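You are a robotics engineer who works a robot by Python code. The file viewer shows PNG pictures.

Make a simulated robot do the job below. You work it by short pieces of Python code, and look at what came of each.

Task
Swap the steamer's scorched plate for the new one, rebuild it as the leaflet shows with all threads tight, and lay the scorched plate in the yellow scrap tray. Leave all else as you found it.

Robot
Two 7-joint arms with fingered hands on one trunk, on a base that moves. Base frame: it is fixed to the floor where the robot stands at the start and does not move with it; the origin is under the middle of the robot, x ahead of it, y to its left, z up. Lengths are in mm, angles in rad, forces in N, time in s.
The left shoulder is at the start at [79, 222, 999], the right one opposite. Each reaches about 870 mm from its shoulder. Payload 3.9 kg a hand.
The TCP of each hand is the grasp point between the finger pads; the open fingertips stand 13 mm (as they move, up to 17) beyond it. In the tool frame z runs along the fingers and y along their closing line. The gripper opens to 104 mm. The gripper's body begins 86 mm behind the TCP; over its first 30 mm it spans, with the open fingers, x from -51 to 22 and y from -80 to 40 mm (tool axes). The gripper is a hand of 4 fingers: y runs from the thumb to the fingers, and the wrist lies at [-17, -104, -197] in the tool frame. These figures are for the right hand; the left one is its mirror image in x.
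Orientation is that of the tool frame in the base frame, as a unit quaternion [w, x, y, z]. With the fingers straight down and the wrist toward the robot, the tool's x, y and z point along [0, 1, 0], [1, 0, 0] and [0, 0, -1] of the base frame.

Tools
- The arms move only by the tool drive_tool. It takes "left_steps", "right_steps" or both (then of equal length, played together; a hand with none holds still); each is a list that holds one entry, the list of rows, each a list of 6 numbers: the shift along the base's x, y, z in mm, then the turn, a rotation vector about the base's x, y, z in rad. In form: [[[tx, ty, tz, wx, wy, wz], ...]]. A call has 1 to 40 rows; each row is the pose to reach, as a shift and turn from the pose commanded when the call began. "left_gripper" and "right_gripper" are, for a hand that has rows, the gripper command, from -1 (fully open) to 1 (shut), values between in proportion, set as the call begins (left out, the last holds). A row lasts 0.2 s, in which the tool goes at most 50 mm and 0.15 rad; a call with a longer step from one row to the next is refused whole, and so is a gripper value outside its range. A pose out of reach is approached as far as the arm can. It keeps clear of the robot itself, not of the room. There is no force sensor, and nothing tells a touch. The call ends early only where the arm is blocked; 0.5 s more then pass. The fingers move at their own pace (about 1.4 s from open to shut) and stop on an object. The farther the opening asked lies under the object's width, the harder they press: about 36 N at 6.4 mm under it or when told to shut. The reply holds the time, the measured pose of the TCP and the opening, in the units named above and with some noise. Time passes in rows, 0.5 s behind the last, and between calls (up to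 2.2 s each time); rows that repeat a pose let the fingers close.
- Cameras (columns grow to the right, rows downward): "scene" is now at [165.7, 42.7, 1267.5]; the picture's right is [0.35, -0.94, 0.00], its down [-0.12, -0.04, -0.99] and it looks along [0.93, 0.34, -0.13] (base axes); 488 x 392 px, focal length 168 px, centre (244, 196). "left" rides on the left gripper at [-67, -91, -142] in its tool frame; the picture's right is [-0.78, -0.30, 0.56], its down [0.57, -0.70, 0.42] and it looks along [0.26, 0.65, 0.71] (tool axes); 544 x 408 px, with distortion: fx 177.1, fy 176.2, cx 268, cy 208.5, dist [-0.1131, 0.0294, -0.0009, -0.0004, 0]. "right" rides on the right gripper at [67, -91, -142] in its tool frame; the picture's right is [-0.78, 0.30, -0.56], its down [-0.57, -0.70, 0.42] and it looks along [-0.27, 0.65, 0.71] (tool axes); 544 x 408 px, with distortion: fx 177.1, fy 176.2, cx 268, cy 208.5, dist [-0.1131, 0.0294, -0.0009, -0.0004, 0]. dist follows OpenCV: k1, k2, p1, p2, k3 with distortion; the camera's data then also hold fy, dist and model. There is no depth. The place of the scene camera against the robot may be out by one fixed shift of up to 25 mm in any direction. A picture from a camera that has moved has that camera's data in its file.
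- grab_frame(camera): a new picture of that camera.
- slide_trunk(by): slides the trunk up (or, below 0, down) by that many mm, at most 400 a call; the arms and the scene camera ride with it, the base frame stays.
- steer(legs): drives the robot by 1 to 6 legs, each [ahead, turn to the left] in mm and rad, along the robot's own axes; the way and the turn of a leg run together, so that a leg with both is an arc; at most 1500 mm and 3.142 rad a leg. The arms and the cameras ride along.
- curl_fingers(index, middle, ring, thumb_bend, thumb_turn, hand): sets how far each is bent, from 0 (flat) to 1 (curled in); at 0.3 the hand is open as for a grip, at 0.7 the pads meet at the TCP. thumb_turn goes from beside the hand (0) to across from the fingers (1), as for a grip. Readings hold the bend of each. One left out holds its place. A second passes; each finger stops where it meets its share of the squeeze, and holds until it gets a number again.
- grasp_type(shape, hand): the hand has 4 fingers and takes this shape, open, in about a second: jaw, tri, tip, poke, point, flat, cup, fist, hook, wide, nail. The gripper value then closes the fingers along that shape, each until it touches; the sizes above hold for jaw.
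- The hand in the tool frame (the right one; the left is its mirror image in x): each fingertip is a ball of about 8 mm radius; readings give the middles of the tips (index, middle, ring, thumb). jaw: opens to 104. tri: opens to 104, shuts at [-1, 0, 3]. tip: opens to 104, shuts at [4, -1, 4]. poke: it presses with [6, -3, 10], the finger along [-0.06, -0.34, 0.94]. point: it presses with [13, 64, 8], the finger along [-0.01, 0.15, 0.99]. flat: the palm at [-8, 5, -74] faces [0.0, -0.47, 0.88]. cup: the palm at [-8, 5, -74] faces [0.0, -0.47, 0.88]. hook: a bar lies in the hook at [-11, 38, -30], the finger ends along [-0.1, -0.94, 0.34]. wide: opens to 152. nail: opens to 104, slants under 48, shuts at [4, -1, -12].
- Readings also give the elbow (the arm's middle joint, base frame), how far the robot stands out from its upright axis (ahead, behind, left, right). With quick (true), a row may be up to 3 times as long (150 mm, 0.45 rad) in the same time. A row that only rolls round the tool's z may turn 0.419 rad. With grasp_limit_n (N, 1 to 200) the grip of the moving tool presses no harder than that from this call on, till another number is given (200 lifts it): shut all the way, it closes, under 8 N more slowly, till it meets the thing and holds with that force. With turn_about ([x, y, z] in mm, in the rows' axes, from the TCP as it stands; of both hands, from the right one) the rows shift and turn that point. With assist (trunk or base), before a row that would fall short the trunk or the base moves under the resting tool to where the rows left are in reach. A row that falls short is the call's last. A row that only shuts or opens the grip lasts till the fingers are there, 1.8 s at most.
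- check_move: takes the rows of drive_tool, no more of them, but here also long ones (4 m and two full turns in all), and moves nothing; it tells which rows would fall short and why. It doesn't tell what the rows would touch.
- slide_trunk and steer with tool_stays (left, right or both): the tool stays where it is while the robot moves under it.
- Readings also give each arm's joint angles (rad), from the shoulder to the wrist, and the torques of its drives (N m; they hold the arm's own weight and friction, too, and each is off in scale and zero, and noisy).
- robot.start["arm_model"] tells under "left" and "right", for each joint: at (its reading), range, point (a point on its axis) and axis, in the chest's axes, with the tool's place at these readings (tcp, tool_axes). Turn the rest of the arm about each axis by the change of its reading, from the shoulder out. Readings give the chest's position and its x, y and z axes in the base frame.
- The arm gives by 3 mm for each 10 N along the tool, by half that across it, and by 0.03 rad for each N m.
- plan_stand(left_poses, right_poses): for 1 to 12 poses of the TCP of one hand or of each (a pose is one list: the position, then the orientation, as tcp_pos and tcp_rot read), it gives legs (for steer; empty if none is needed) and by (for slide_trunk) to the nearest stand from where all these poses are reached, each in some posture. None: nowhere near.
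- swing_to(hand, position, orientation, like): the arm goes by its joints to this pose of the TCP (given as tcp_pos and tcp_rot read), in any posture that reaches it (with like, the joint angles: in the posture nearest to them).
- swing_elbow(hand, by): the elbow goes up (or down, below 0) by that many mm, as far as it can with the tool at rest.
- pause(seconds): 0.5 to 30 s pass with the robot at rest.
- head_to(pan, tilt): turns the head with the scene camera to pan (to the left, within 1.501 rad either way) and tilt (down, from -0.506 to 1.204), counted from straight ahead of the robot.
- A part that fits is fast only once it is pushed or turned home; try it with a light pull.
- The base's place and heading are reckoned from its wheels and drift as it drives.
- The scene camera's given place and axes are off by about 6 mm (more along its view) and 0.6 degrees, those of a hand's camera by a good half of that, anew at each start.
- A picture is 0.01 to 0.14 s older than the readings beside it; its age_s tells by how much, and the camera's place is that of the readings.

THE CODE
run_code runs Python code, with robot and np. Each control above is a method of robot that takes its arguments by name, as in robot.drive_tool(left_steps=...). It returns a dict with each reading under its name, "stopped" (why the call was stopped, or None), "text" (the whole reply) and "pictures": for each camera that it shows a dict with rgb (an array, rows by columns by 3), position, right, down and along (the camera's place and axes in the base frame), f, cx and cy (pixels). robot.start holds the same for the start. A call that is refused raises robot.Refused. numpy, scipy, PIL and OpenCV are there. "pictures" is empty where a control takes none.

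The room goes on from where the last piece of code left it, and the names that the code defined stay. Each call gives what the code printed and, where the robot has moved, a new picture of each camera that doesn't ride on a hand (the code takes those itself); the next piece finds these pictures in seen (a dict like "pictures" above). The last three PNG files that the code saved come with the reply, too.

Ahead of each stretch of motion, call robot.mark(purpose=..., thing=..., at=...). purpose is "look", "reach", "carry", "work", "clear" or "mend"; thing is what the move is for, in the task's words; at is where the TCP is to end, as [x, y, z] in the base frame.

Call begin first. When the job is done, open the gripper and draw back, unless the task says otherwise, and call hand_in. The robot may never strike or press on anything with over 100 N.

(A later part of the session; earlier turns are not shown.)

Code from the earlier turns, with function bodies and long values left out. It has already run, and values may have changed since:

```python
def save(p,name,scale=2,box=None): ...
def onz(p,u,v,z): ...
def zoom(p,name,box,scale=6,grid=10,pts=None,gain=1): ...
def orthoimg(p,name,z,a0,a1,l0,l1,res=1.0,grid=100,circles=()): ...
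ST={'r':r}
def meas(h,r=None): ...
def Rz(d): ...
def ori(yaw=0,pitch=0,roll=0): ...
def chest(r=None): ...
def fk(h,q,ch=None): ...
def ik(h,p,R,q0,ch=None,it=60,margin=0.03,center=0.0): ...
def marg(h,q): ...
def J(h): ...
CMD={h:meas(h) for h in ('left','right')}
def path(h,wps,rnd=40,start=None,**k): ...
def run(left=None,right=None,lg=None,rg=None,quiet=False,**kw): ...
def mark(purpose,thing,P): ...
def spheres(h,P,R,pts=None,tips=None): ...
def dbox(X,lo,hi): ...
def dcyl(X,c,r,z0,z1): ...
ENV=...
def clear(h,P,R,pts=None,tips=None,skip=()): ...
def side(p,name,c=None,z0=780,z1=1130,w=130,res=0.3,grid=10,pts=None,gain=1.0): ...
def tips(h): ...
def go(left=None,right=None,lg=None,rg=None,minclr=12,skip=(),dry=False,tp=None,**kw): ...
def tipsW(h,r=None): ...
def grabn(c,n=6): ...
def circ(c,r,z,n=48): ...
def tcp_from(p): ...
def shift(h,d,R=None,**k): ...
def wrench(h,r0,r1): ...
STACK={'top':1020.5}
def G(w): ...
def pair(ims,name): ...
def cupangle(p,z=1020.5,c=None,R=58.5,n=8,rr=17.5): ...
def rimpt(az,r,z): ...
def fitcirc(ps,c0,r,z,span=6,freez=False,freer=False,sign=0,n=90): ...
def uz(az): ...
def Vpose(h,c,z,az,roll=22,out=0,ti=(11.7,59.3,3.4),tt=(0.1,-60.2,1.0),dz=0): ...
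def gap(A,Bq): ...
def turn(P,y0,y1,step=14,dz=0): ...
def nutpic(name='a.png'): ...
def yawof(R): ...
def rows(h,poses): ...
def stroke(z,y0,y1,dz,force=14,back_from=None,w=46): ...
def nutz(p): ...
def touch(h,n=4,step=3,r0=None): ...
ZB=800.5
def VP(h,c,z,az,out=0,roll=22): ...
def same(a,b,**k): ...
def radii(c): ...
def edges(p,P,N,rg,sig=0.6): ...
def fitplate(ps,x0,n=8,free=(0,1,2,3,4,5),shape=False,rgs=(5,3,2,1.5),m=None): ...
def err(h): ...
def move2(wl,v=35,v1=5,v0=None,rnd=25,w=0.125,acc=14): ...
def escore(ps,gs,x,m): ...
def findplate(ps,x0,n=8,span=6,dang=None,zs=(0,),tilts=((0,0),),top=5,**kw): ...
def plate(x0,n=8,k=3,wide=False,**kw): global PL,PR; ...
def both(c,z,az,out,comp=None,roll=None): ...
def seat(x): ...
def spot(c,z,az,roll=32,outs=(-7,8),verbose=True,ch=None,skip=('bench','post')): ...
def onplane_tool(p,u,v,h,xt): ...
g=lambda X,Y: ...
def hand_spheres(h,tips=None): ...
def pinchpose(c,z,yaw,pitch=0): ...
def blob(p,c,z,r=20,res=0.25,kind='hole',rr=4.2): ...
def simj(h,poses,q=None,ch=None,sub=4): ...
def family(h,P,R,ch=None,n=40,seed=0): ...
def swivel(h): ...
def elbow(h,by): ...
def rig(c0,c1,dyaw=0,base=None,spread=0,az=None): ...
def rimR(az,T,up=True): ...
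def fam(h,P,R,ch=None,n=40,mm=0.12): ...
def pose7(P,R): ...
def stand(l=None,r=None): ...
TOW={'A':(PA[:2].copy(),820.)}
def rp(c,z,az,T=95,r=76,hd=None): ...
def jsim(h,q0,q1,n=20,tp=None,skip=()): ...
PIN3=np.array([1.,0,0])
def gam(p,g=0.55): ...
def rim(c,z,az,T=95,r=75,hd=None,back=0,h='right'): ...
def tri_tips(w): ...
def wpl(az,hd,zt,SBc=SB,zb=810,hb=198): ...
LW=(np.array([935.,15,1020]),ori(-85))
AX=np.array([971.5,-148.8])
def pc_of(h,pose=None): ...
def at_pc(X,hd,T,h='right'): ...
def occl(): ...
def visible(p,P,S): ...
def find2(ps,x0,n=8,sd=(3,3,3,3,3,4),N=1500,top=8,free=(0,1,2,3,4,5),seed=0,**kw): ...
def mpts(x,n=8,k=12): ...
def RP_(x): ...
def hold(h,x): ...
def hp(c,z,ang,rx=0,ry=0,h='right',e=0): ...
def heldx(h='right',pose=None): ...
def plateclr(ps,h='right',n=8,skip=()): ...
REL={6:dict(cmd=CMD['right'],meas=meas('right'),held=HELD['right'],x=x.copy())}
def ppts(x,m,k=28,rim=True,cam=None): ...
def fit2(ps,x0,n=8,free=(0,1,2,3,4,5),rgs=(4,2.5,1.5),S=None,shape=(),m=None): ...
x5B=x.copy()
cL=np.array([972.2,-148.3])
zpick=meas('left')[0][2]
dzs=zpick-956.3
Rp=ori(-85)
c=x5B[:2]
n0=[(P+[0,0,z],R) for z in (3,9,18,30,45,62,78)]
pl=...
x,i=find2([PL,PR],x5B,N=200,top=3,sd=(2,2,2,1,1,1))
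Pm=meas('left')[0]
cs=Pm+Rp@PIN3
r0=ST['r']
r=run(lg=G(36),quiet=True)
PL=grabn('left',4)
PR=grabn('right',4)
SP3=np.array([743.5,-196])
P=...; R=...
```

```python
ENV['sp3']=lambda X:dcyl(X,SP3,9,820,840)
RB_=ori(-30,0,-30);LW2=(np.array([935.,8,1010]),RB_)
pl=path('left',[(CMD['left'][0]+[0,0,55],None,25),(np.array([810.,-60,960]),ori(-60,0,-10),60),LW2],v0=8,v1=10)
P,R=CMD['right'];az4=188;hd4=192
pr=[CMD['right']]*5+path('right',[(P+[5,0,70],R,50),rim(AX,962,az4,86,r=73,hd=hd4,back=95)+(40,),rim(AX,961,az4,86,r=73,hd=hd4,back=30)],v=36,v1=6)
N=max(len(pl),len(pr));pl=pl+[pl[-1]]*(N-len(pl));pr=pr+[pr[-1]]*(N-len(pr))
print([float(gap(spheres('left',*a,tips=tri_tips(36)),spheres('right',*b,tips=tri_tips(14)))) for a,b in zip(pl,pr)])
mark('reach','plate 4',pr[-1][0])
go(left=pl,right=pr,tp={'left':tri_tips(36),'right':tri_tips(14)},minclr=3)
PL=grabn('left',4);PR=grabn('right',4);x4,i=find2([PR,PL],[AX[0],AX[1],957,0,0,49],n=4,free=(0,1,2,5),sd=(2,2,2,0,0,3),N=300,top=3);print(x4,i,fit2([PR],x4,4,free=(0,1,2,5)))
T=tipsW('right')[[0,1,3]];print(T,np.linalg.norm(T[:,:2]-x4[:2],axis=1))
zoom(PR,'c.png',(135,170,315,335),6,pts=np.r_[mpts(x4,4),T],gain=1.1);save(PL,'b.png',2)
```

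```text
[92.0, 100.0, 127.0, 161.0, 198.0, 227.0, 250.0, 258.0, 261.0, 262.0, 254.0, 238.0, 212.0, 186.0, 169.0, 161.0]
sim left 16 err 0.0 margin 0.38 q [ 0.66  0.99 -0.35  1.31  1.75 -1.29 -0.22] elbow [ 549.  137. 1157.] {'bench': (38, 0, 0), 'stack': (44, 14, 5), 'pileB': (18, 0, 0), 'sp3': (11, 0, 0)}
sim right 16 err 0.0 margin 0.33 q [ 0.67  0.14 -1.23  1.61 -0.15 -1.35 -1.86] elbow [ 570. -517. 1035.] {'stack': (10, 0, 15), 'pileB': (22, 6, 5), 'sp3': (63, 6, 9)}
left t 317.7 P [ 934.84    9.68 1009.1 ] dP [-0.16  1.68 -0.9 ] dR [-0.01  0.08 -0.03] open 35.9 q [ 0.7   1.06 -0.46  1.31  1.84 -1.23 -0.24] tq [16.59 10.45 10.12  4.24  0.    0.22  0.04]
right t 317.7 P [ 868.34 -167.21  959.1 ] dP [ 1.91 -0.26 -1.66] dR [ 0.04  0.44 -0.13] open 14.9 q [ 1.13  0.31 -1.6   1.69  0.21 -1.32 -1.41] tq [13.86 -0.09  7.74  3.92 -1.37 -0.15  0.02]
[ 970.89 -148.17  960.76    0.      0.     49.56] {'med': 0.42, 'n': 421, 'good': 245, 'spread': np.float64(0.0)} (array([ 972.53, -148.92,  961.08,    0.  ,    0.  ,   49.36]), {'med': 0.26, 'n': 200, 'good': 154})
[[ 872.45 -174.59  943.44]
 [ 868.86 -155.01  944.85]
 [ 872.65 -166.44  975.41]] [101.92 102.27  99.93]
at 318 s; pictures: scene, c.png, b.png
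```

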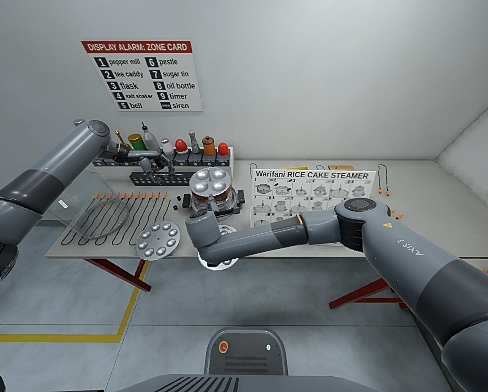

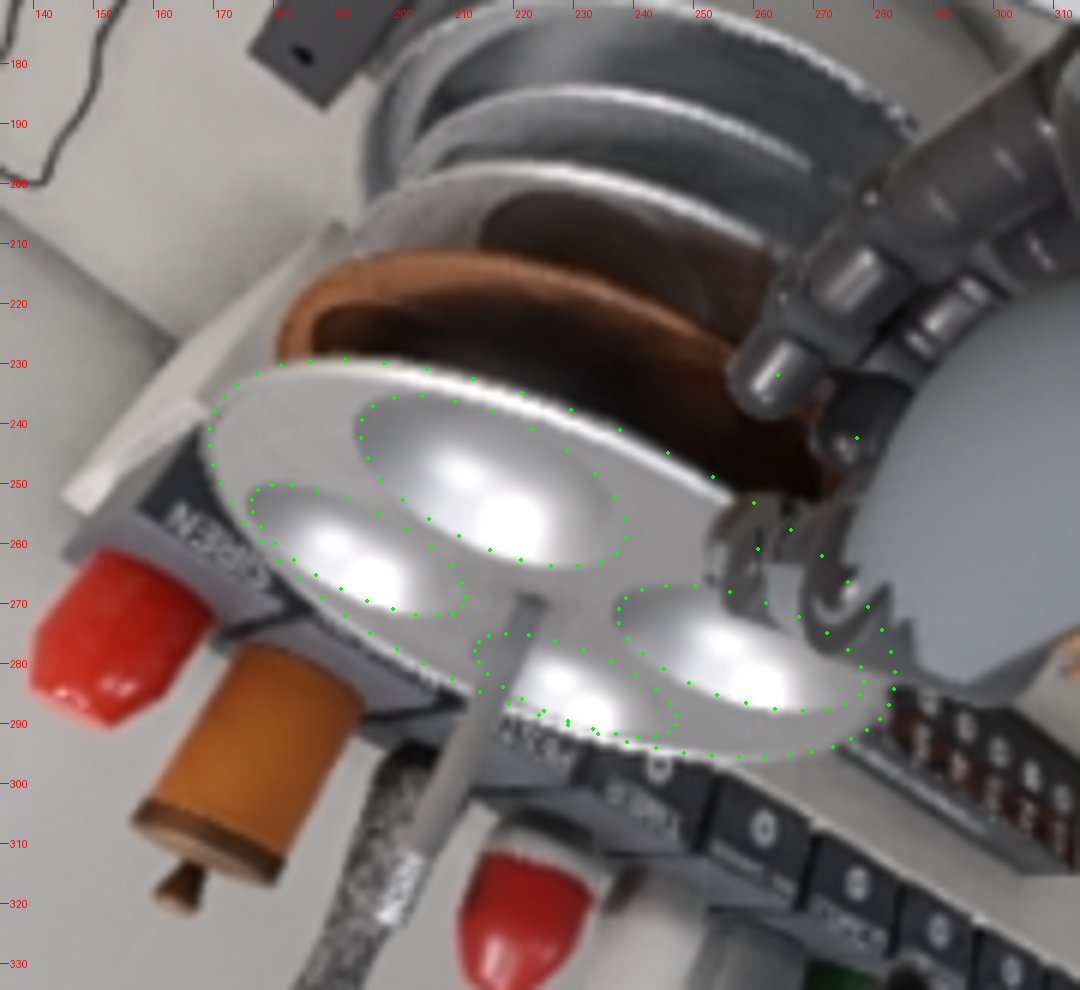

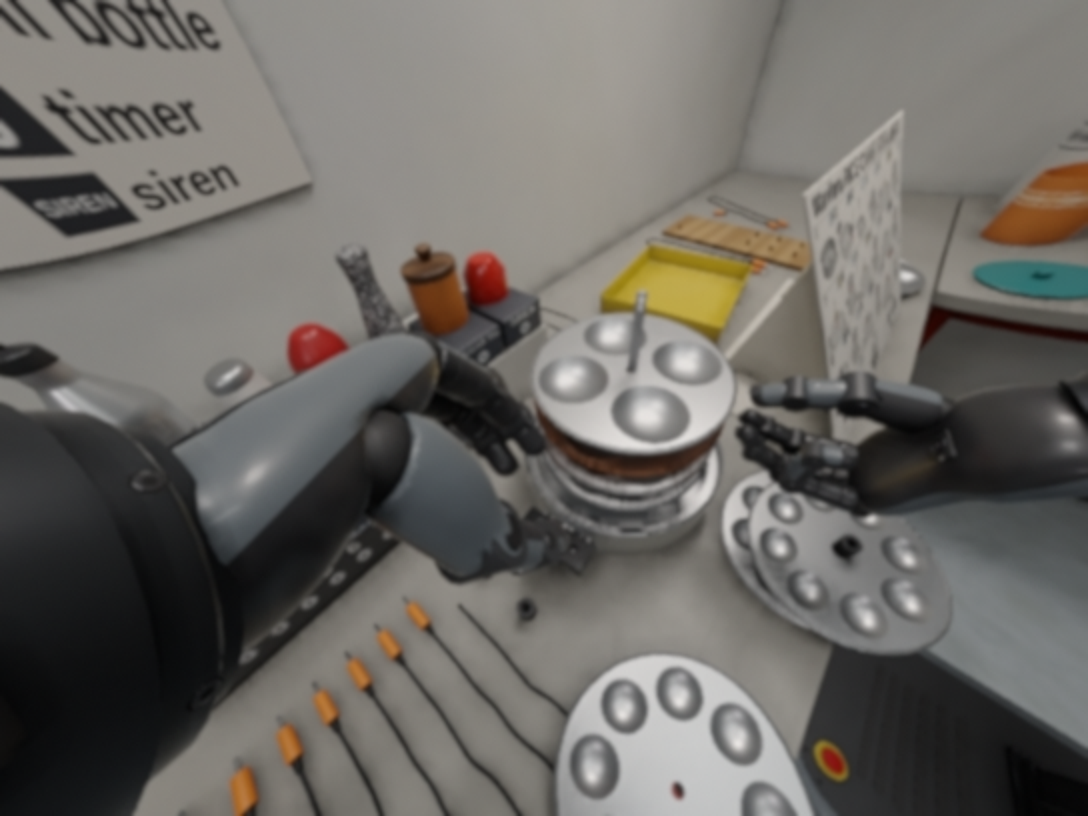

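```python
P,R=CMD['right'];r0=ST['r'];c4=np.array([971.7,-148.5])
pr=path('right',[(P-29*uz(hd4-2)+[0,0,2.5],R)],v=9,v0=5,v1=3)
r=run(right=pr,quiet=True);T=tipsW('right')[[0,1,3]];print(wrench('right',r0,r)[0],T,np.linalg.norm(T[:,:2]-c4,axis=1))
assert np.linalg.norm(T[:2,:2]-c4,axis=1).max()<79
r=run(rg=1,grasp_limit_n=8,quiet=True);print(tips('right')[[0,1,3]].ravel())
X=pc_of('right');mark('carry','plate 4',X+[0,0,90])
r=run(right=path('right',[at_pc(X+[0,0,24],hd4,88)],v=6,v0=2,v1=4),rg=1,grasp_limit_n=36);print(tips('right')[[0,1,3]].ravel())
PL=grabn('left',4);PR=grabn('right',4);PS=grabn('scene',3)
x,i=find2([PL,PR],[971.8,-148,985,0,0,49],n=4,sd=(2,2,4,4,4,3),N=1000,top=5);print(x,i)
zoom(PR,'c.png',(160,170,330,330),6,pts=mpts(x,4),gain=1.1);zoom(PL,'b.png',(250,130,440,270),5,pts=mpts(x,4),gain=1.1)
```

```text
[ 2.5  0.9 -0.6] [[ 899.77 -169.4   947.03]
 [ 896.2  -149.83  948.47]
 [ 900.01 -161.3   979.01]] [74.9  75.51 72.82]
[  7.5   4.7   3.6 -10.9   5.6   4.1   0.1  -9.2   2.3]
right t 321.6 P [ 896.92 -161.28  986.5 ] dP [ 1.92  0.63 -0.63] dR [ 0.08  0.27 -0.28] open 0.2 q [ 1.17  0.31 -1.57  1.65  0.23 -1.29 -1.44] tq [15.82  0.26  8.38  3.54 -1.83 -0.08 -0.01]
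[  6.4   3.7   4.5 -11.3   4.3   2.8  -0.7  -8.6   2.1]
[ 970.34 -146.71  983.4    -0.43    5.12   50.33] {'med': 0.35, 'n': 382, 'good': 242, 'spread': np.float64(0.1)}
at 322 s; pictures: scene, c.png, b.png
```

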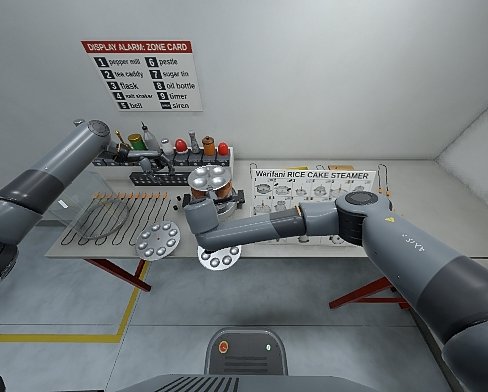

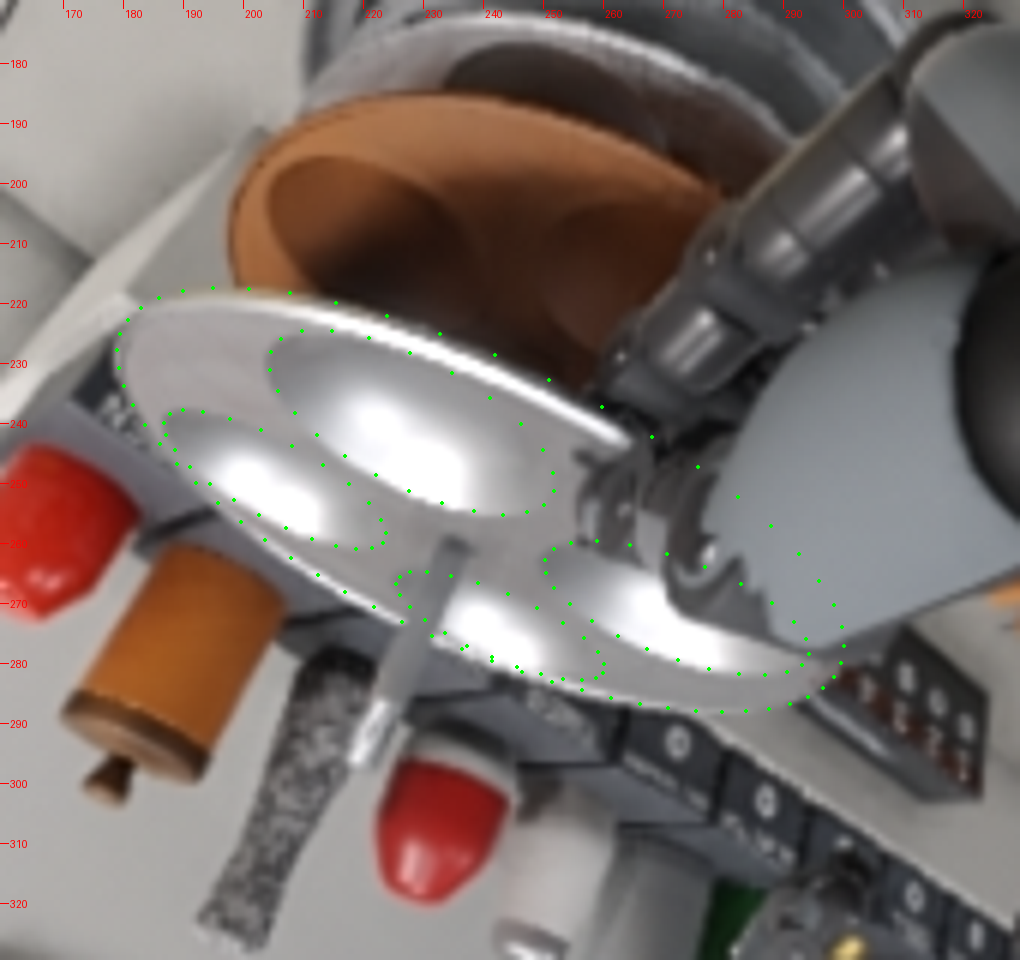

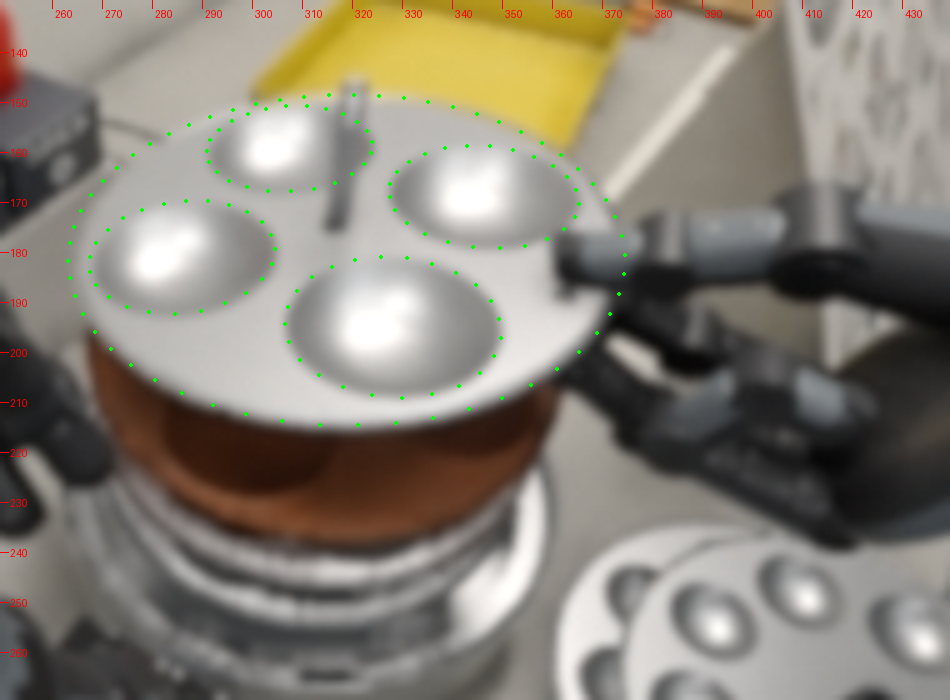

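```python
x[:2]=(971.3,-147.6);hold('right',x);e=err('right')*[1,1,1];STACK['top']=930
ENV['post']=lambda X:np.minimum(dcyl(X,AX,4,ZB,1033),dcyl(X,AX,9,ZB,STACK['top']+POSTSP[0]));POSTSP=[30]
wp=[hp(x,1000,50,e=e)+(3,),hp(x,1062,50,e=e)+(10,),hp((880,-160),1058,50)+(40,),hp((778,-182),985,50)+(40,),hp(SP3,853,50,e=np.array([3.0,-1,0]))]
pr=path('right',wp,v=32,v0=4,v1=6,acc=7,w=0.08)
plateclr(pr,n=4)
go(right=pr,minclr=3)
print(tips('right')[[0,1,3]].ravel())
PL=grabn('left',3);PR=grabn('right',4);PS=grabn('scene',4);xh=heldx();x,i=find2([PR,PL],xh,n=4,N=400,top=4,sd=(2,2,2,2,2,2));print(xh,x,i,tipsW('right'))
zoom(PR,'c.png',(160,170,330,320),6,pts=np.r_[circ(x5B[:2],86.8,819,72),mpts(x,4)],gain=1.1);zoom(PL,'b.png',(350,200,510,340),6,pts=np.r_[circ(x5B[:2],86.8,819,72),mpts(x,4)])
```

```text
plate {'bench': (36, 16), 'leaflet': (44, 16), 'pot': (43, 15), 'stack': (39, 0), 'post': (-2, 0), 'pileB': (16, 16), 'sp3': (11, 16)}
sim right 17 err 0.0 margin 0.25 q [ 0.29  0.29 -1.65  1.7  -0.73 -1.41 -1.47] elbow [ 464. -573.  983.] {'bench': (53, 0, 16), 'stack': (33, 14, 0), 'post': (61, 0, 0), 'pileB': (8, 7, 16), 'sp3': (56, 0, 15)}
right t 325.9 P [ 666.95 -208.85  849.7 ] dP [ 0.88 -0.57  0.36] dR [ 0.06  0.11 -0.41] open 0.2 q [ 0.89  0.2  -2.07  1.78 -0.22 -1.65 -0.99] tq [ 9.22 -1.72  5.58  5.79 -1.43 -0.63 -0.05]
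[  6.4   3.7   4.5 -11.3   4.3   2.8  -0.2  -7.7   1.9]
[ 741.48 -196.1   853.22    0.06    0.11   49.59] [ 740.29 -194.79  853.29    0.43    0.23   50.38] {'med': 0.33, 'n': 384, 'good': 267, 'spread': np.float64(0.2)} [[ 672.77 -214.26  846.27]
 [ 667.75 -197.21  845.46]
 [ 597.3  -191.81  850.56]
 [ 668.4  -208.3   857.48]]
at 326 s; pictures: scene, c.png, b.png
```

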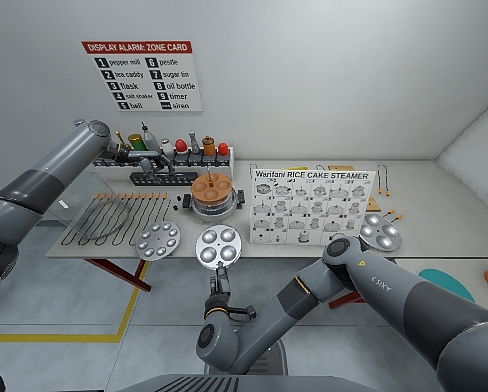

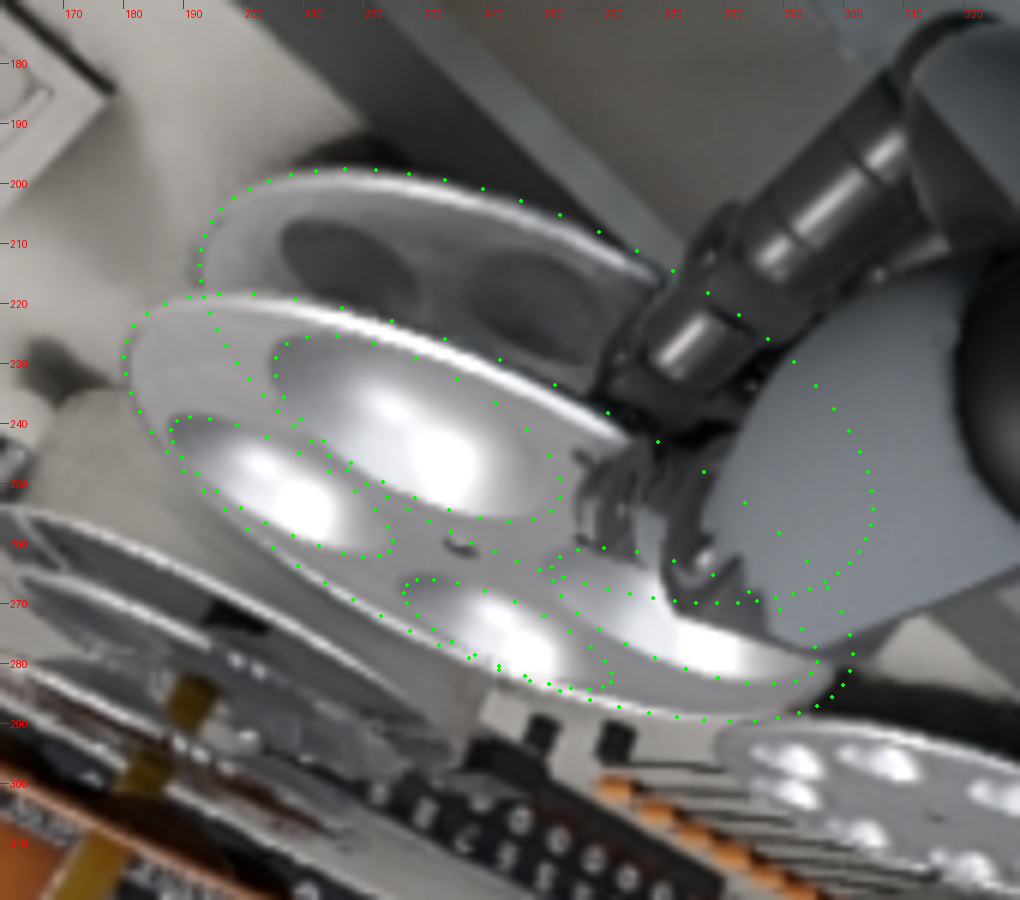

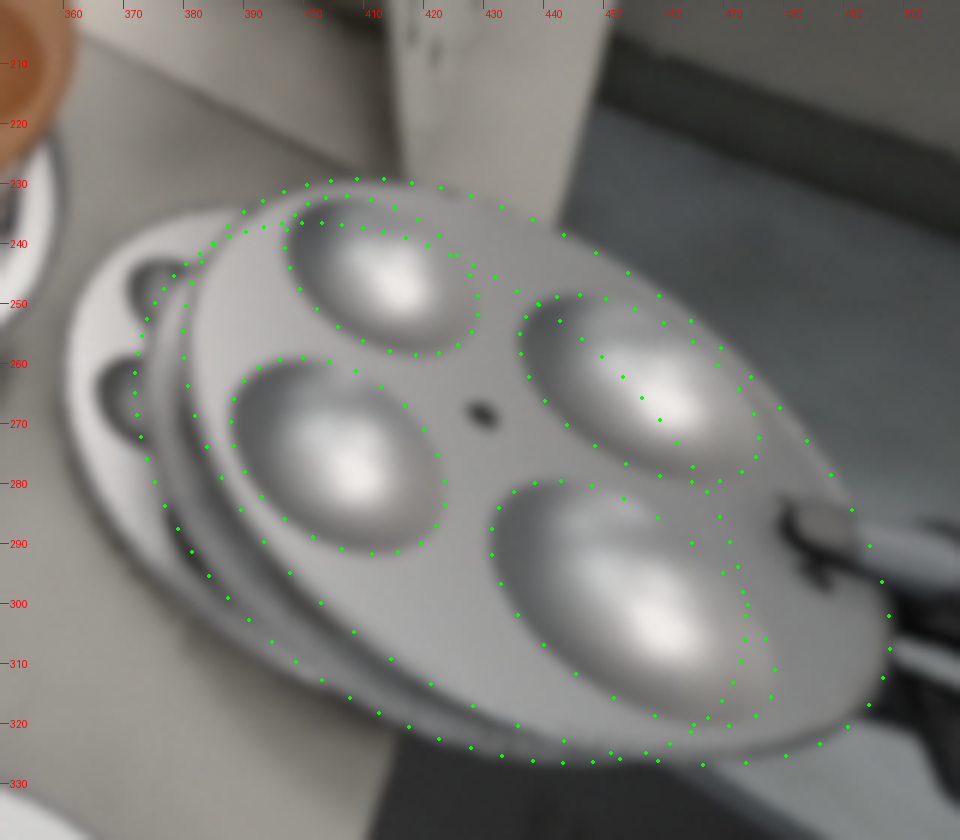

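```python
r0=ST['r'];r=run(right=shift('right',(3,-1,-10.5),v=4,v0=4,v1=2,acc=3));print(wrench('right',r0,r)[0],heldx())
def hdT(R): z=R[:,2];return float(np.degrees(np.arctan2(-z[1],-z[0]))%360),float(np.degrees(np.arccos(-z[2])))
hd,T0=hdT(CMD['right'][1]);X=pc_of('right');print(hd,T0)
r=run(right=path('right',[at_pc(X+[0,0,-1.5],hd,76)],w=0.08,v=10,v0=4,v1=4),rg=1,grasp_limit_n=3);print(tips('right')[[0,1,3]].ravel())
PL=grabn('left',3);PR=grabn('right',4);x,i=find2([PR,PL],[743.5,-196,841,0,0,50],n=4,N=400,top=4,sd=(2,2,2,2,2,2));print(x,i,tipsW('right'))
zoom(PR,'c.png',(140,170,330,330),5.5,pts=np.r_[circ(x5B[:2],86.8,819,72),mpts(x,4)],gain=1.1)
```

```text
right t 326.8 P [ 670.46 -209.35  839.9 ] dP [ 1.39 -0.08  1.06] dR [ 0.11  0.05 -0.22] open 0.2 q [ 0.88  0.19 -2.08  1.74 -0.23 -1.62 -0.98] tq [ 8.46 -1.72  4.66  4.95 -0.87 -0.32  0.05]
[ 0.  -0.1 -2.9] [ 744.95 -196.38  843.52    0.11    0.05   49.78]
191.42152943101175 92.85536675183985
right t 328.1 P [ 671.92 -210.02  839.1 ] dP [ 2.89 -0.74  0.67] dR [-0.18  0.21  0.06] open 0.2 q [ 0.9   0.28 -1.92  1.91  0.05 -1.53 -1.14] tq [ 9.42 -1.54  5.34  5.76 -1.08 -0.42  0.04]
[  6.4   3.7   4.5 -10.7   4.9   4.    0.4 -10.    3.4]
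[ 746.46 -197.91  842.23    0.17    0.9    48.37] {'med': 0.26, 'n': 431, 'good': 345, 'spread': np.float64(0.1)} [[ 676.57 -215.62  834.42]
 [ 672.41 -199.02  833.34]
 [ 606.66 -192.62  859.23]
 [ 677.63 -209.25  847.96]]
at 328 s; pictures: scene, c.png
```

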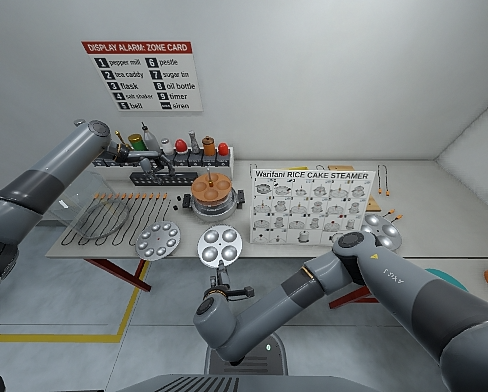

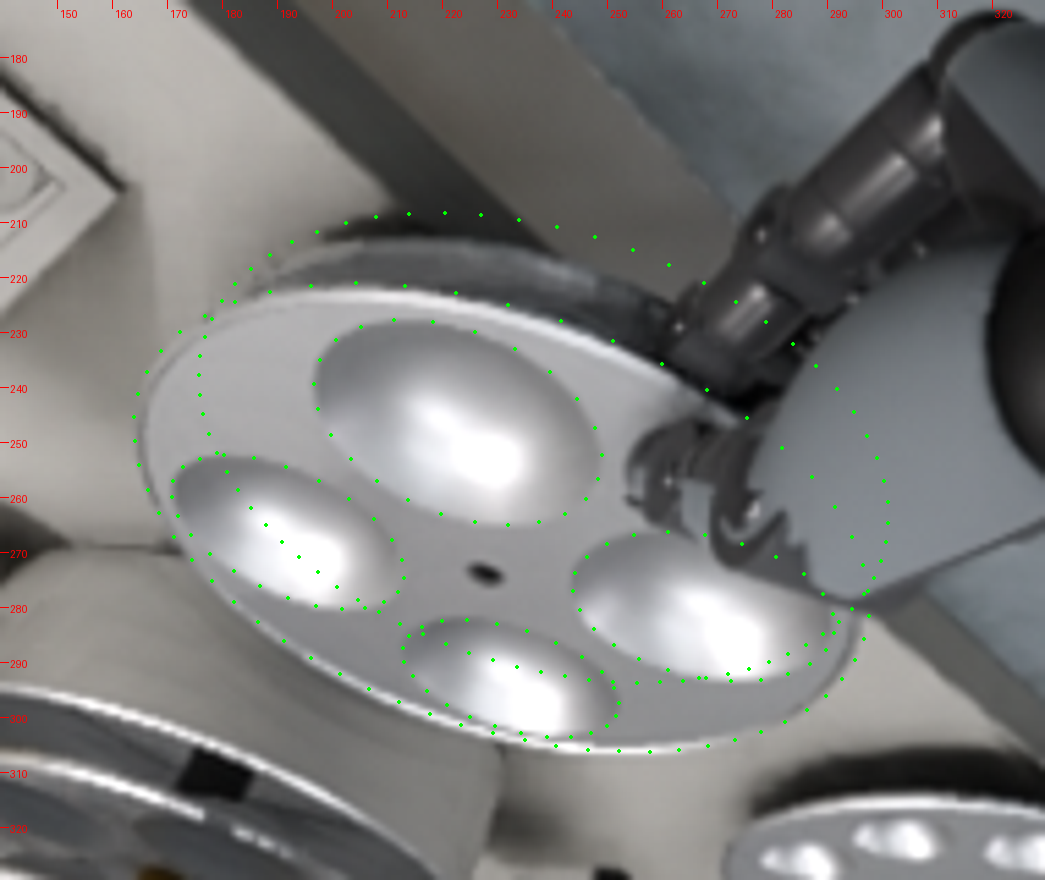

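```python
PL=grabn('left',6);PR=grabn('right',6);PS=grabn('scene',6)
zoom(gam(PR,.8),'c.png',(165,195,295,260),8,pts=np.r_[circ(x5B[:2],86.8,819,120)],gain=1.1)
zoom(gam(PL,.8),'b.png',(350,220,510,345),6.5,pts=np.r_[circ(x5B[:2],86.8,819,90),circ((768,-193.5),86.8,809.3,90)])
zoom(PS,'a.png',(185,215,255,285),12,pts=np.r_[circ(x5B[:2],86.8,819,72),circ(x[:2],86.8,841,72)])
```

```text
at 328 s; pictures: c.png, b.png, a.png
```

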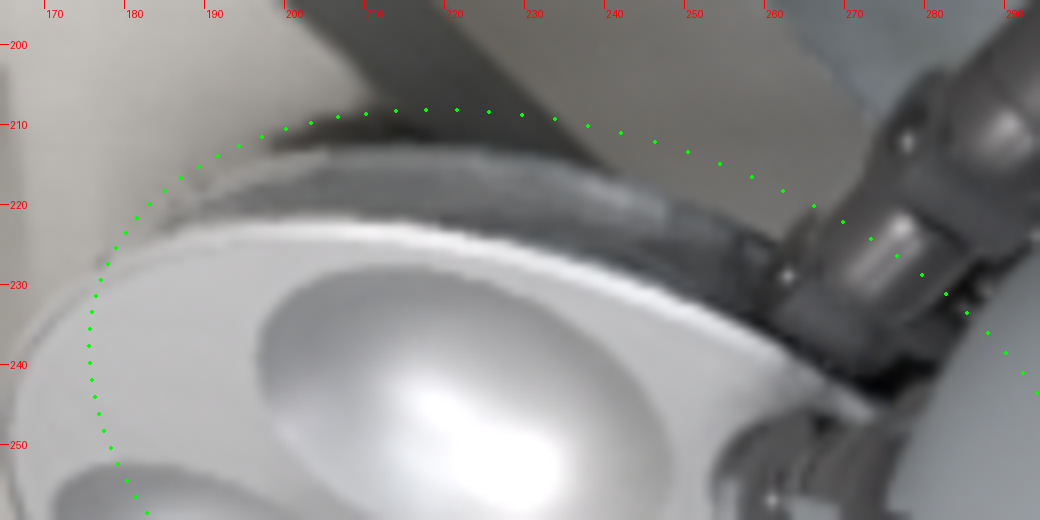

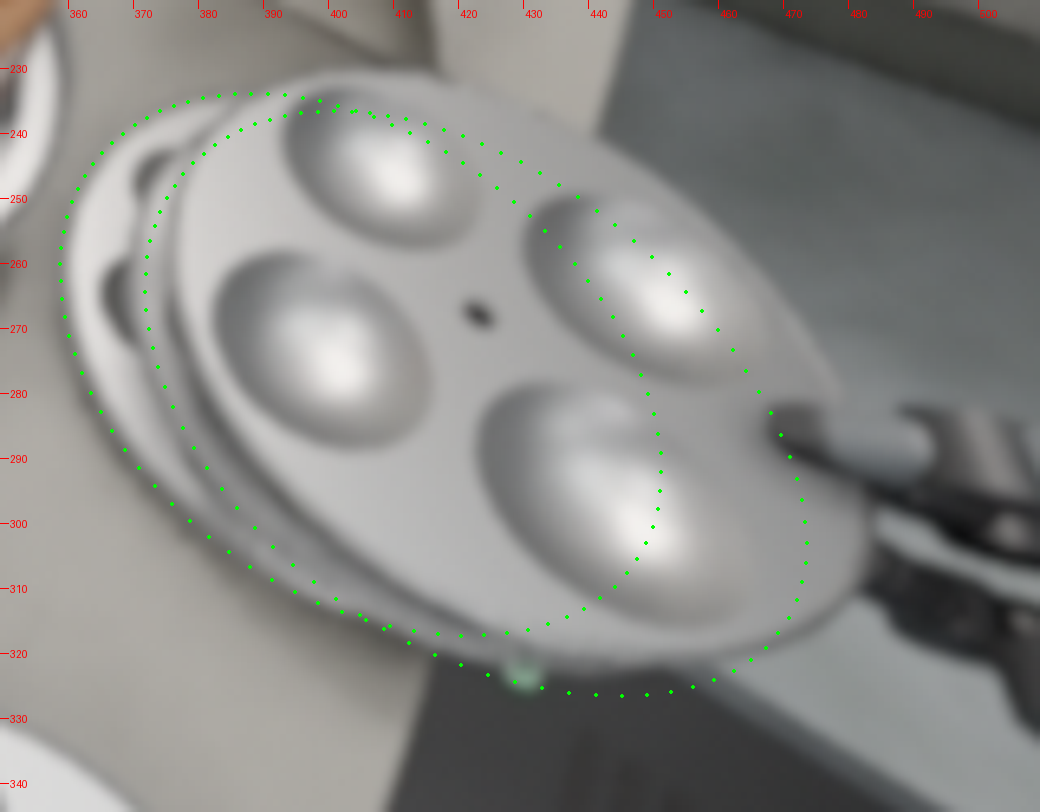

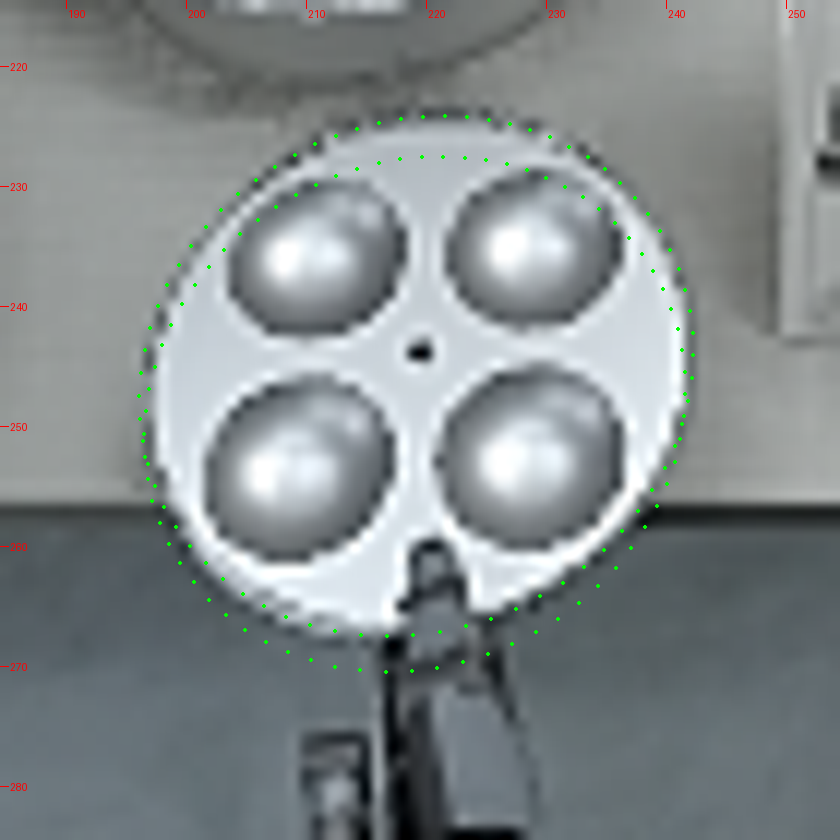

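```python
mark('clear','plate 4',CMD['right'][0]+40*uz(191))
P,R=CMD['right'];r0=ST['r']
r=run(right=[(P+[0,0,z],R) for z in (0.7,1.5,2.2,2.5)],rg=G(11),grasp_limit_n=10);print(tips('right')[[0,1,3]].ravel(),wrench('right',r0,r)[0])
PL=grabn('left',3);PR=grabn('right',4);x,i=find2([PR,PL],x,n=4,N=400,top=4,sd=(2,2,2,2,2,2));print(x,i,tipsW('right'))
zoom(PR,'c.png',(140,170,330,330),5.5,pts=np.r_[mpts(x,4)],gain=1.1)
```

```text
right t 330.2 P [ 670.48 -209.8   841.8 ] dP [ 1.45 -0.52  0.87] dR [-0.07 -0.03  0.16] open 11.0 q [ 0.9   0.28 -1.92  1.92  0.05 -1.54 -1.14] tq [ 8.48 -0.52  5.17  5.59 -0.82 -0.26  0.01]
[  7.7  14.5   4.  -11.1  15.    5.    0.4 -13.9   2.7] [ 0.5  0.  -2. ]
[ 750.74 -198.78  842.13   -0.1    -0.01   47.87] {'med': 0.31, 'n': 435, 'good': 305, 'spread': np.float64(0.0)} [[ 672.4  -217.29  826.77]
 [ 669.45 -198.7   826.02]
 [ 614.6  -191.32  860.75]
 [ 676.41 -208.97  854.64]]
at 330 s; pictures: scene, c.png
```

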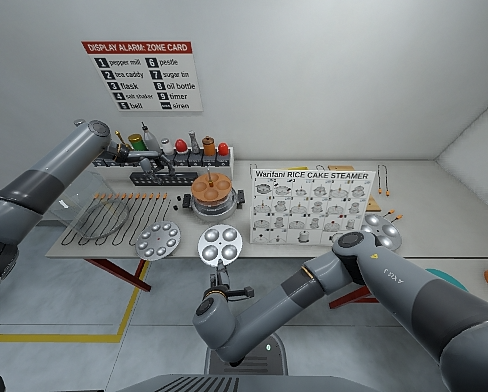

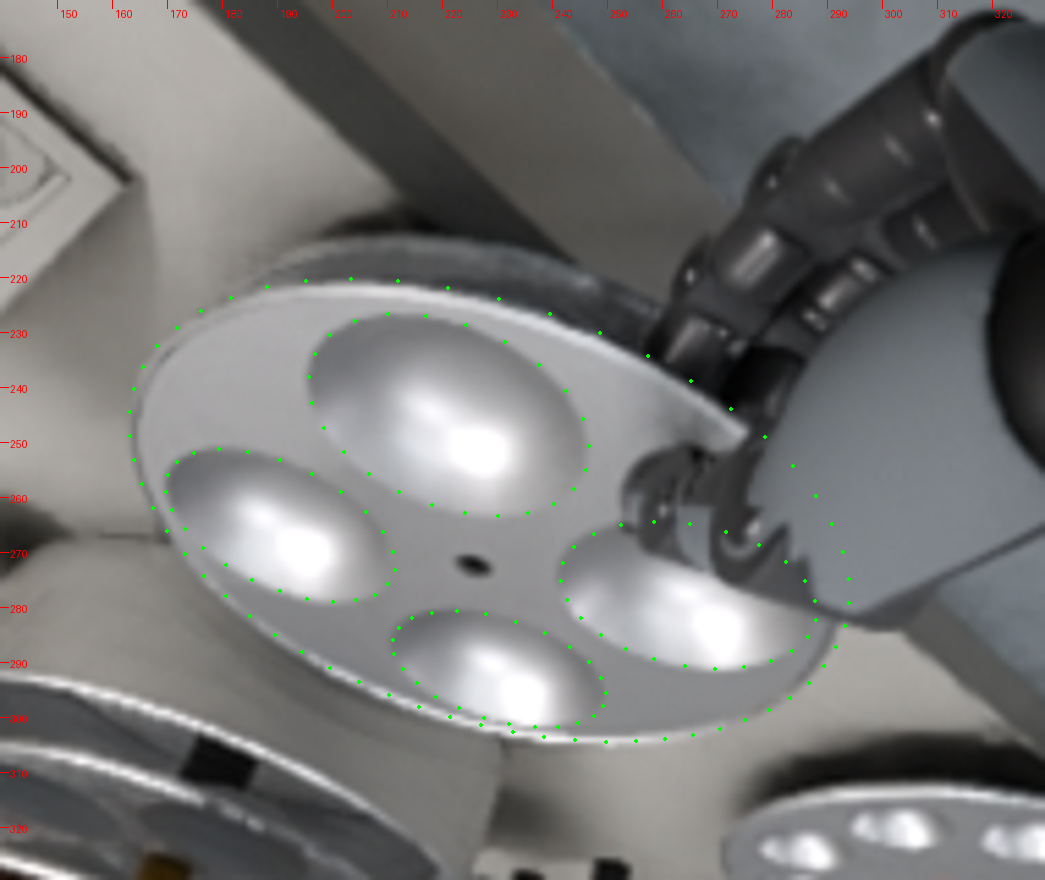

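```python
x4B=x.copy();REL[4]=dict(cmd=CMD['right'],meas=meas('right'),x=x.copy());TOW['B']=(x4B[:2].copy(),844.)
P,R=CMD['right']
r=run(right=path('right',[(P+[0,0,3]+3*uz(191),R,2),(P+[0,0,3]+42*uz(191),R)],v=12,v0=3,v1=8,acc=5))
PL=grabn('left',6);PR=grabn('right',4);PS=grabn('scene',6)
print(find2([PR,PL],x4B,n=4,N=200,top=3,sd=(2,2,2,2,2,2)))
x3,i=find2([PS,PL],[AX[0],AX[1],930,0,0,6],n=4,free=(0,1,2,5),sd=(2,2,3,0,0,8),N=400,top=4);print(x3,i)
pair([orthoimg(p,None,828,940,1300,-760,-340,res=0.75,grid=50) for p in (PL,PS)],'a.png');zoom(PR,'c.png',(120,150,330,340),5)
```

```text
right t 331.6 P [ 630.78 -216.24  842.4 ] dP [ 2.98  1.06 -1.53] dR [-0.05 -0.1  -0.02] open 10.9 q [ 0.86  0.26 -1.98  1.97 -0.   -1.63 -1.09] tq [ 7.71 -2.53  5.02  6.42 -1.26 -0.38 -0.01]
(array([ 751.18, -198.48,  842.5 ,    0.15,   -0.23,   47.94]), {'med': 0.29, 'n': 459, 'good': 334, 'spread': np.float64(0.1)})
[ 970.61 -148.37  929.75    0.      0.      5.91] {'med': 0.22, 'n': 495, 'good': 413, 'spread': np.float64(0.0)}
at 332 s; pictures: scene, a.png, c.png
```

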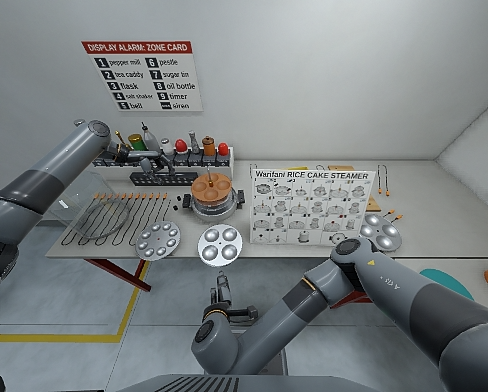

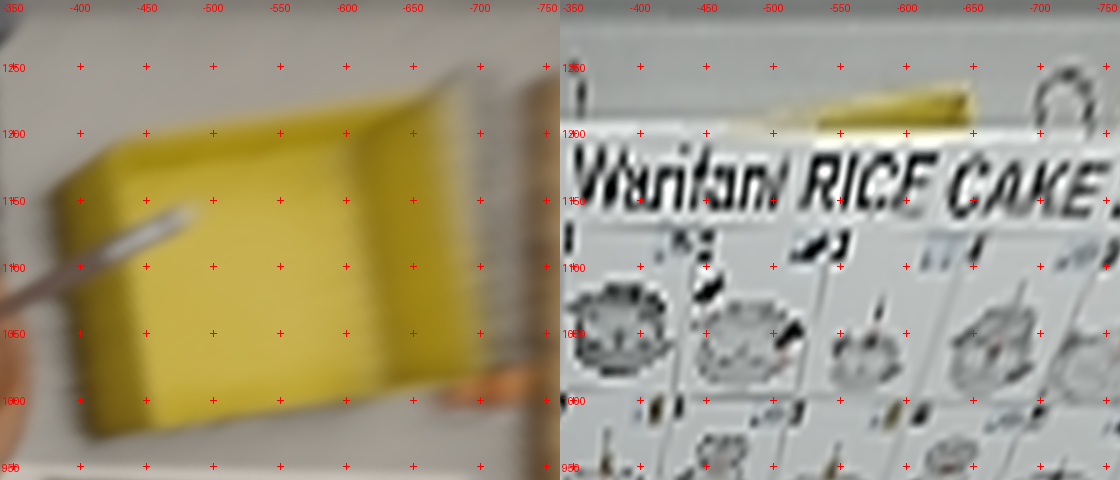

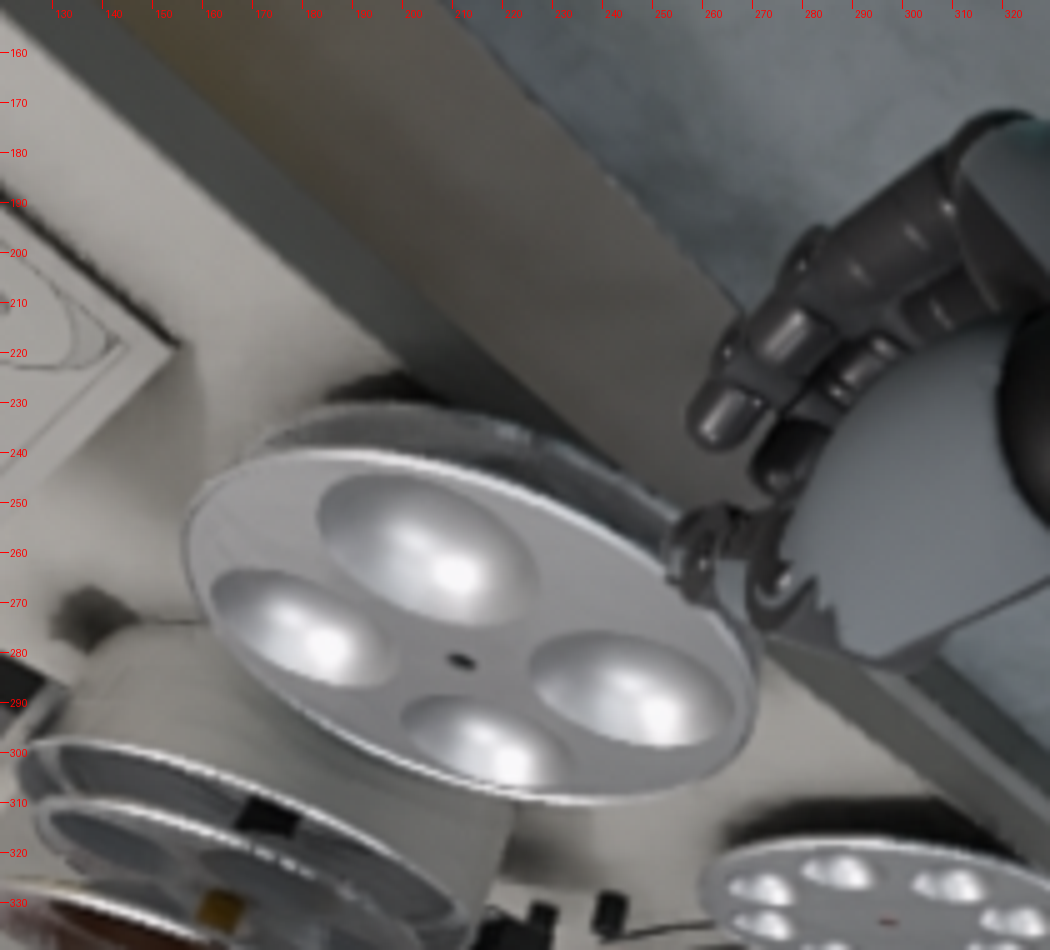

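```python
TRAY=dict(c=np.array([1100.,-546]),ang=8.5,ha=104,hl=116.5,z=834)
def dtray(X):
    Y=(X-np.r_[TRAY['c'],0])@Rz(TRAY['ang']);ha,hl=TRAY['ha'],TRAY['hl']
    return np.min([dbox(Y,lo,hi) for lo,hi in (((-ha,-hl,ZB),(-ha+3,hl,TRAY['z'])),((ha-3,-hl,ZB),(ha,hl,TRAY['z'])),((-ha,-hl,ZB),(ha,-hl+3,TRAY['z'])),((-ha,hl-3,ZB),(ha,hl,TRAY['z'])))],axis=0)
ENV['tray']=dtray
def hand_spheres(h,tips=None):
    tips=np.array(tips if tips is not None else [[12,59,3],[-11,60,4],[-35,60,0],[0,-60,1]],float)
    S=[]
    for t,m in zip(tips,[(10,38,-78),(-12,38,-78),(-33,38,-80),(0,-35,-85)]):
        m=np.array(m,float)
        if t[2]<-25:
            dz=0 if m[0]>-20 else -4
            k=np.array([m[0],30,-30.+dz]);pts=[t,np.array([m[0],3,-29.+dz]),k,k+(m-k)/3,k+(m-k)*2/3,m]
            for p_,r_ in zip(pts,(8,9,10,10,11,13)):S.append(np.r_[p_,r_])
        else:
            for f in (0,.2,.4,.6,.8,1): S.append(np.r_[t+(m-t)*f+[0,np.sign(m[1])*5*np.sin(np.pi*f),0],7+6*f+(3 if m[1]<0 and f>0 else 0)])
    for x in (-28,0):
        for y,z in ((20,-100),(-15,-105),(-45,-115)): S.append([x,y,z,25])
    S+=[[-17,-72,-152,42],[-17,-104,-197,48],[70,-99,-150,36],[35,-85,-150,18],[50,-115,-185,18]]
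    S=np.array(S,float)
    if h=='left':S[:,0]*=-1
    return S
def tray_c(hd,m=7):
    u=Rz(TRAY['ang']).T@(-uz(hd));o=np.array([np.clip(u[0]*3,-1,1)*(TRAY['ha']-3-87-m),np.clip(u[1]*3,-1,1)*(TRAY['hl']-3-87-m),0])
    return TRAY['c']+(Rz(TRAY['ang'])@o)[:2]
for hd in (140,150,188,225,237,250,278):
    o=[]
    for T in (35,42,50,58):
        P,R=rim(tray_c(hd),818,hd,T);c_=clear('right',P,R,None,tri_tips(2));o.append((T,c_['tray'],min(c_['leaflet'],c_['leafback'])))
    print(hd,tray_c(hd).round(),o)
```

```text
140 [1110. -564.] [(35, (5, 15), (24, 5)), (42, (-2, 4), (18, 5)), (50, (-11, 16), (10, 27)), (58, (-12, 16), (-7, 32))]
150 [1110. -564.] [(35, (-5, 3), (11, 5)), (42, (-11, 3), (3, 27)), (50, (-13, 10), (-6, 27)), (58, (-14, 17), (-15, 27))]
188 [1107. -545.] [(35, (-6, 8), (-12, 24)), (42, (-4, 8), (-22, 24)), (50, (-4, 8), (-33, 24)), (58, (-8, 13), (-42, 24))]
225 [1104. -526.] [(35, (-5, 9), (12, 17)), (42, (-10, 9), (4, 24)), (50, (-10, 4), (-4, 24)), (58, (-9, 4), (-12, 24))]
237 [1104. -526.] [(35, (-7, 14), (32, 17)), (42, (-7, 14), (26, 24)), (50, (-10, 10), (19, 24)), (58, (-11, 10), (12, 24))]
250 [1104. -526.] [(35, (5, 3), (60, 17)), (42, (-3, 4), (55, 24)), (50, (-13, 4), (49, 24)), (58, (-13, 17), (44, 24))]
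278 [1097. -527.] [(35, (-4, 3), (114, 14)), (42, (-9, 3), (113, 14)), (50, (-10, 3), (112, 14)), (58, (-11, 3), (111, 14))]
at 332 s; pictures: none, as the robot has not moved
```

```python
cp,cR=chest();print(cp)
for uv in ((331,324),(135,289),(150,290)): print(onz(PS,*uv,0).round())
res=[]
for hd in (245,255,270):
  for da in (130,170,210):
    for dl in (0,-100):
      for dz in (0,80,160):
        ch=(cp+[da,dl,dz],cR);P,R=rim(tray_c(hd),824,hd,36);best=None
        for s,q,el in family('right',P,R,ch,n=10):
            pts=fk('right',q,ch)[2];c_=clear('right',P,R,pts,tri_tips(2));lc=min(c_['leaflet'][0],c_['leafback'][0]);sc=min(lc,marg('right',q)*150)
            if best is None or sc>best[0]:best=(round(sc),lc,round(s),q.round(2))
        if best and best[0]>20:print(hd,da,dl,dz,best)
```

```text
[ 306.29 -301.75 1257.6 ]
[ 568. -889.    0.]
[769. 546.   0.]
[763. 428.   0.]
245 130 0 0 (25, 26, 141, array([ 1.48,  0.83, -2.4 ,  0.96, -0.66,  0.8 , -1.14]))
245 170 0 160 (23, 28, -115, array([ 1.18, -0.01,  2.41,  0.91,  1.56,  0.79, -1.98]))
245 170 -100 0 (22, 22, 113, array([ 1.26,  0.91, -1.76,  1.19, -1.4 ,  0.99, -0.64]))
245 170 -100 80 (32, 32, 117, array([ 1.17,  0.73, -1.87,  0.95, -1.3 ,  0.86, -0.74]))
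245 170 -100 160 (25, 29, -118, array([ 1.25, -0.21,  2.4 ,  0.99,  1.57,  0.76, -1.83]))
245 210 0 0 (25, 45, 140, array([ 1.56,  1.04, -2.4 ,  1.36, -0.94,  0.67, -0.92]))
245 210 0 80 (28, 28, 116, array([ 1.02,  1.  , -1.71,  1.11, -1.42,  0.85, -0.85]))
245 210 0 160 (36, 36, 118, array([ 0.93,  0.77, -1.81,  0.78, -1.24,  0.73, -1.02]))
245 210 -100 80 (49, 49, 123, array([ 1.25,  0.81, -2.01,  1.16, -1.3 ,  0.76, -0.62]))
245 210 -100 160 (41, 41, 112, array([ 0.98,  0.64, -1.78,  0.83, -1.43,  0.78, -0.74]))
255 130 -100 80 (21, 24, -121, array([ 1.4 , -0.12,  2.42,  0.95,  1.4 ,  0.89, -1.92]))
255 170 0 160 (26, 33, -119, array([ 1.12,  0.09,  2.39,  0.7 ,  1.45,  0.82, -2.03]))
255 170 -100 0 (38, 38, 121, array([ 1.36,  0.85, -1.96,  1.1 , -1.2 ,  0.92, -0.91]))
255 170 -100 80 (39, 39, 117, array([ 1.16,  0.69, -1.87,  0.84, -1.24,  0.87, -1.  ]))
255 170 -100 160 (35, 35, 110, array([ 1.  ,  0.4 , -2.01,  0.36, -0.95,  0.82, -1.26]))
255 210 0 0 (48, 48, 134, array([ 1.46,  1.06, -2.23,  1.26, -1.02,  0.75, -1.11]))
255 210 -100 80 (46, 46, 113, array([ 1.11,  0.82, -1.76,  1.07, -1.46,  0.88, -0.84]))
255 210 -100 160 (25, 65, 139, array([ 1.19,  0.51, -2.4 ,  0.78, -0.68,  0.58, -1.15]))
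270 130 -100 80 (28, 28, -127, array([ 1.29,  0.01,  2.38,  0.66,  1.3 ,  0.94, -2.03]))
270 170 -100 80 (21, 42, -118, array([ 1.43, -0.17,  2.43,  1.09,  1.5 ,  0.87, -2.29]))
270 210 0 160 (22, 55, -104, array([ 1.07,  0.06,  2.42,  0.39, -1.98, -0.84,  1.27]))
270 210 -100 160 (33, 55, -108, array([ 1.15, -0.17,  2.35,  0.53, -1.92, -0.81,  1.39]))
at 332 s; pictures: none, as the robot has not moved
```

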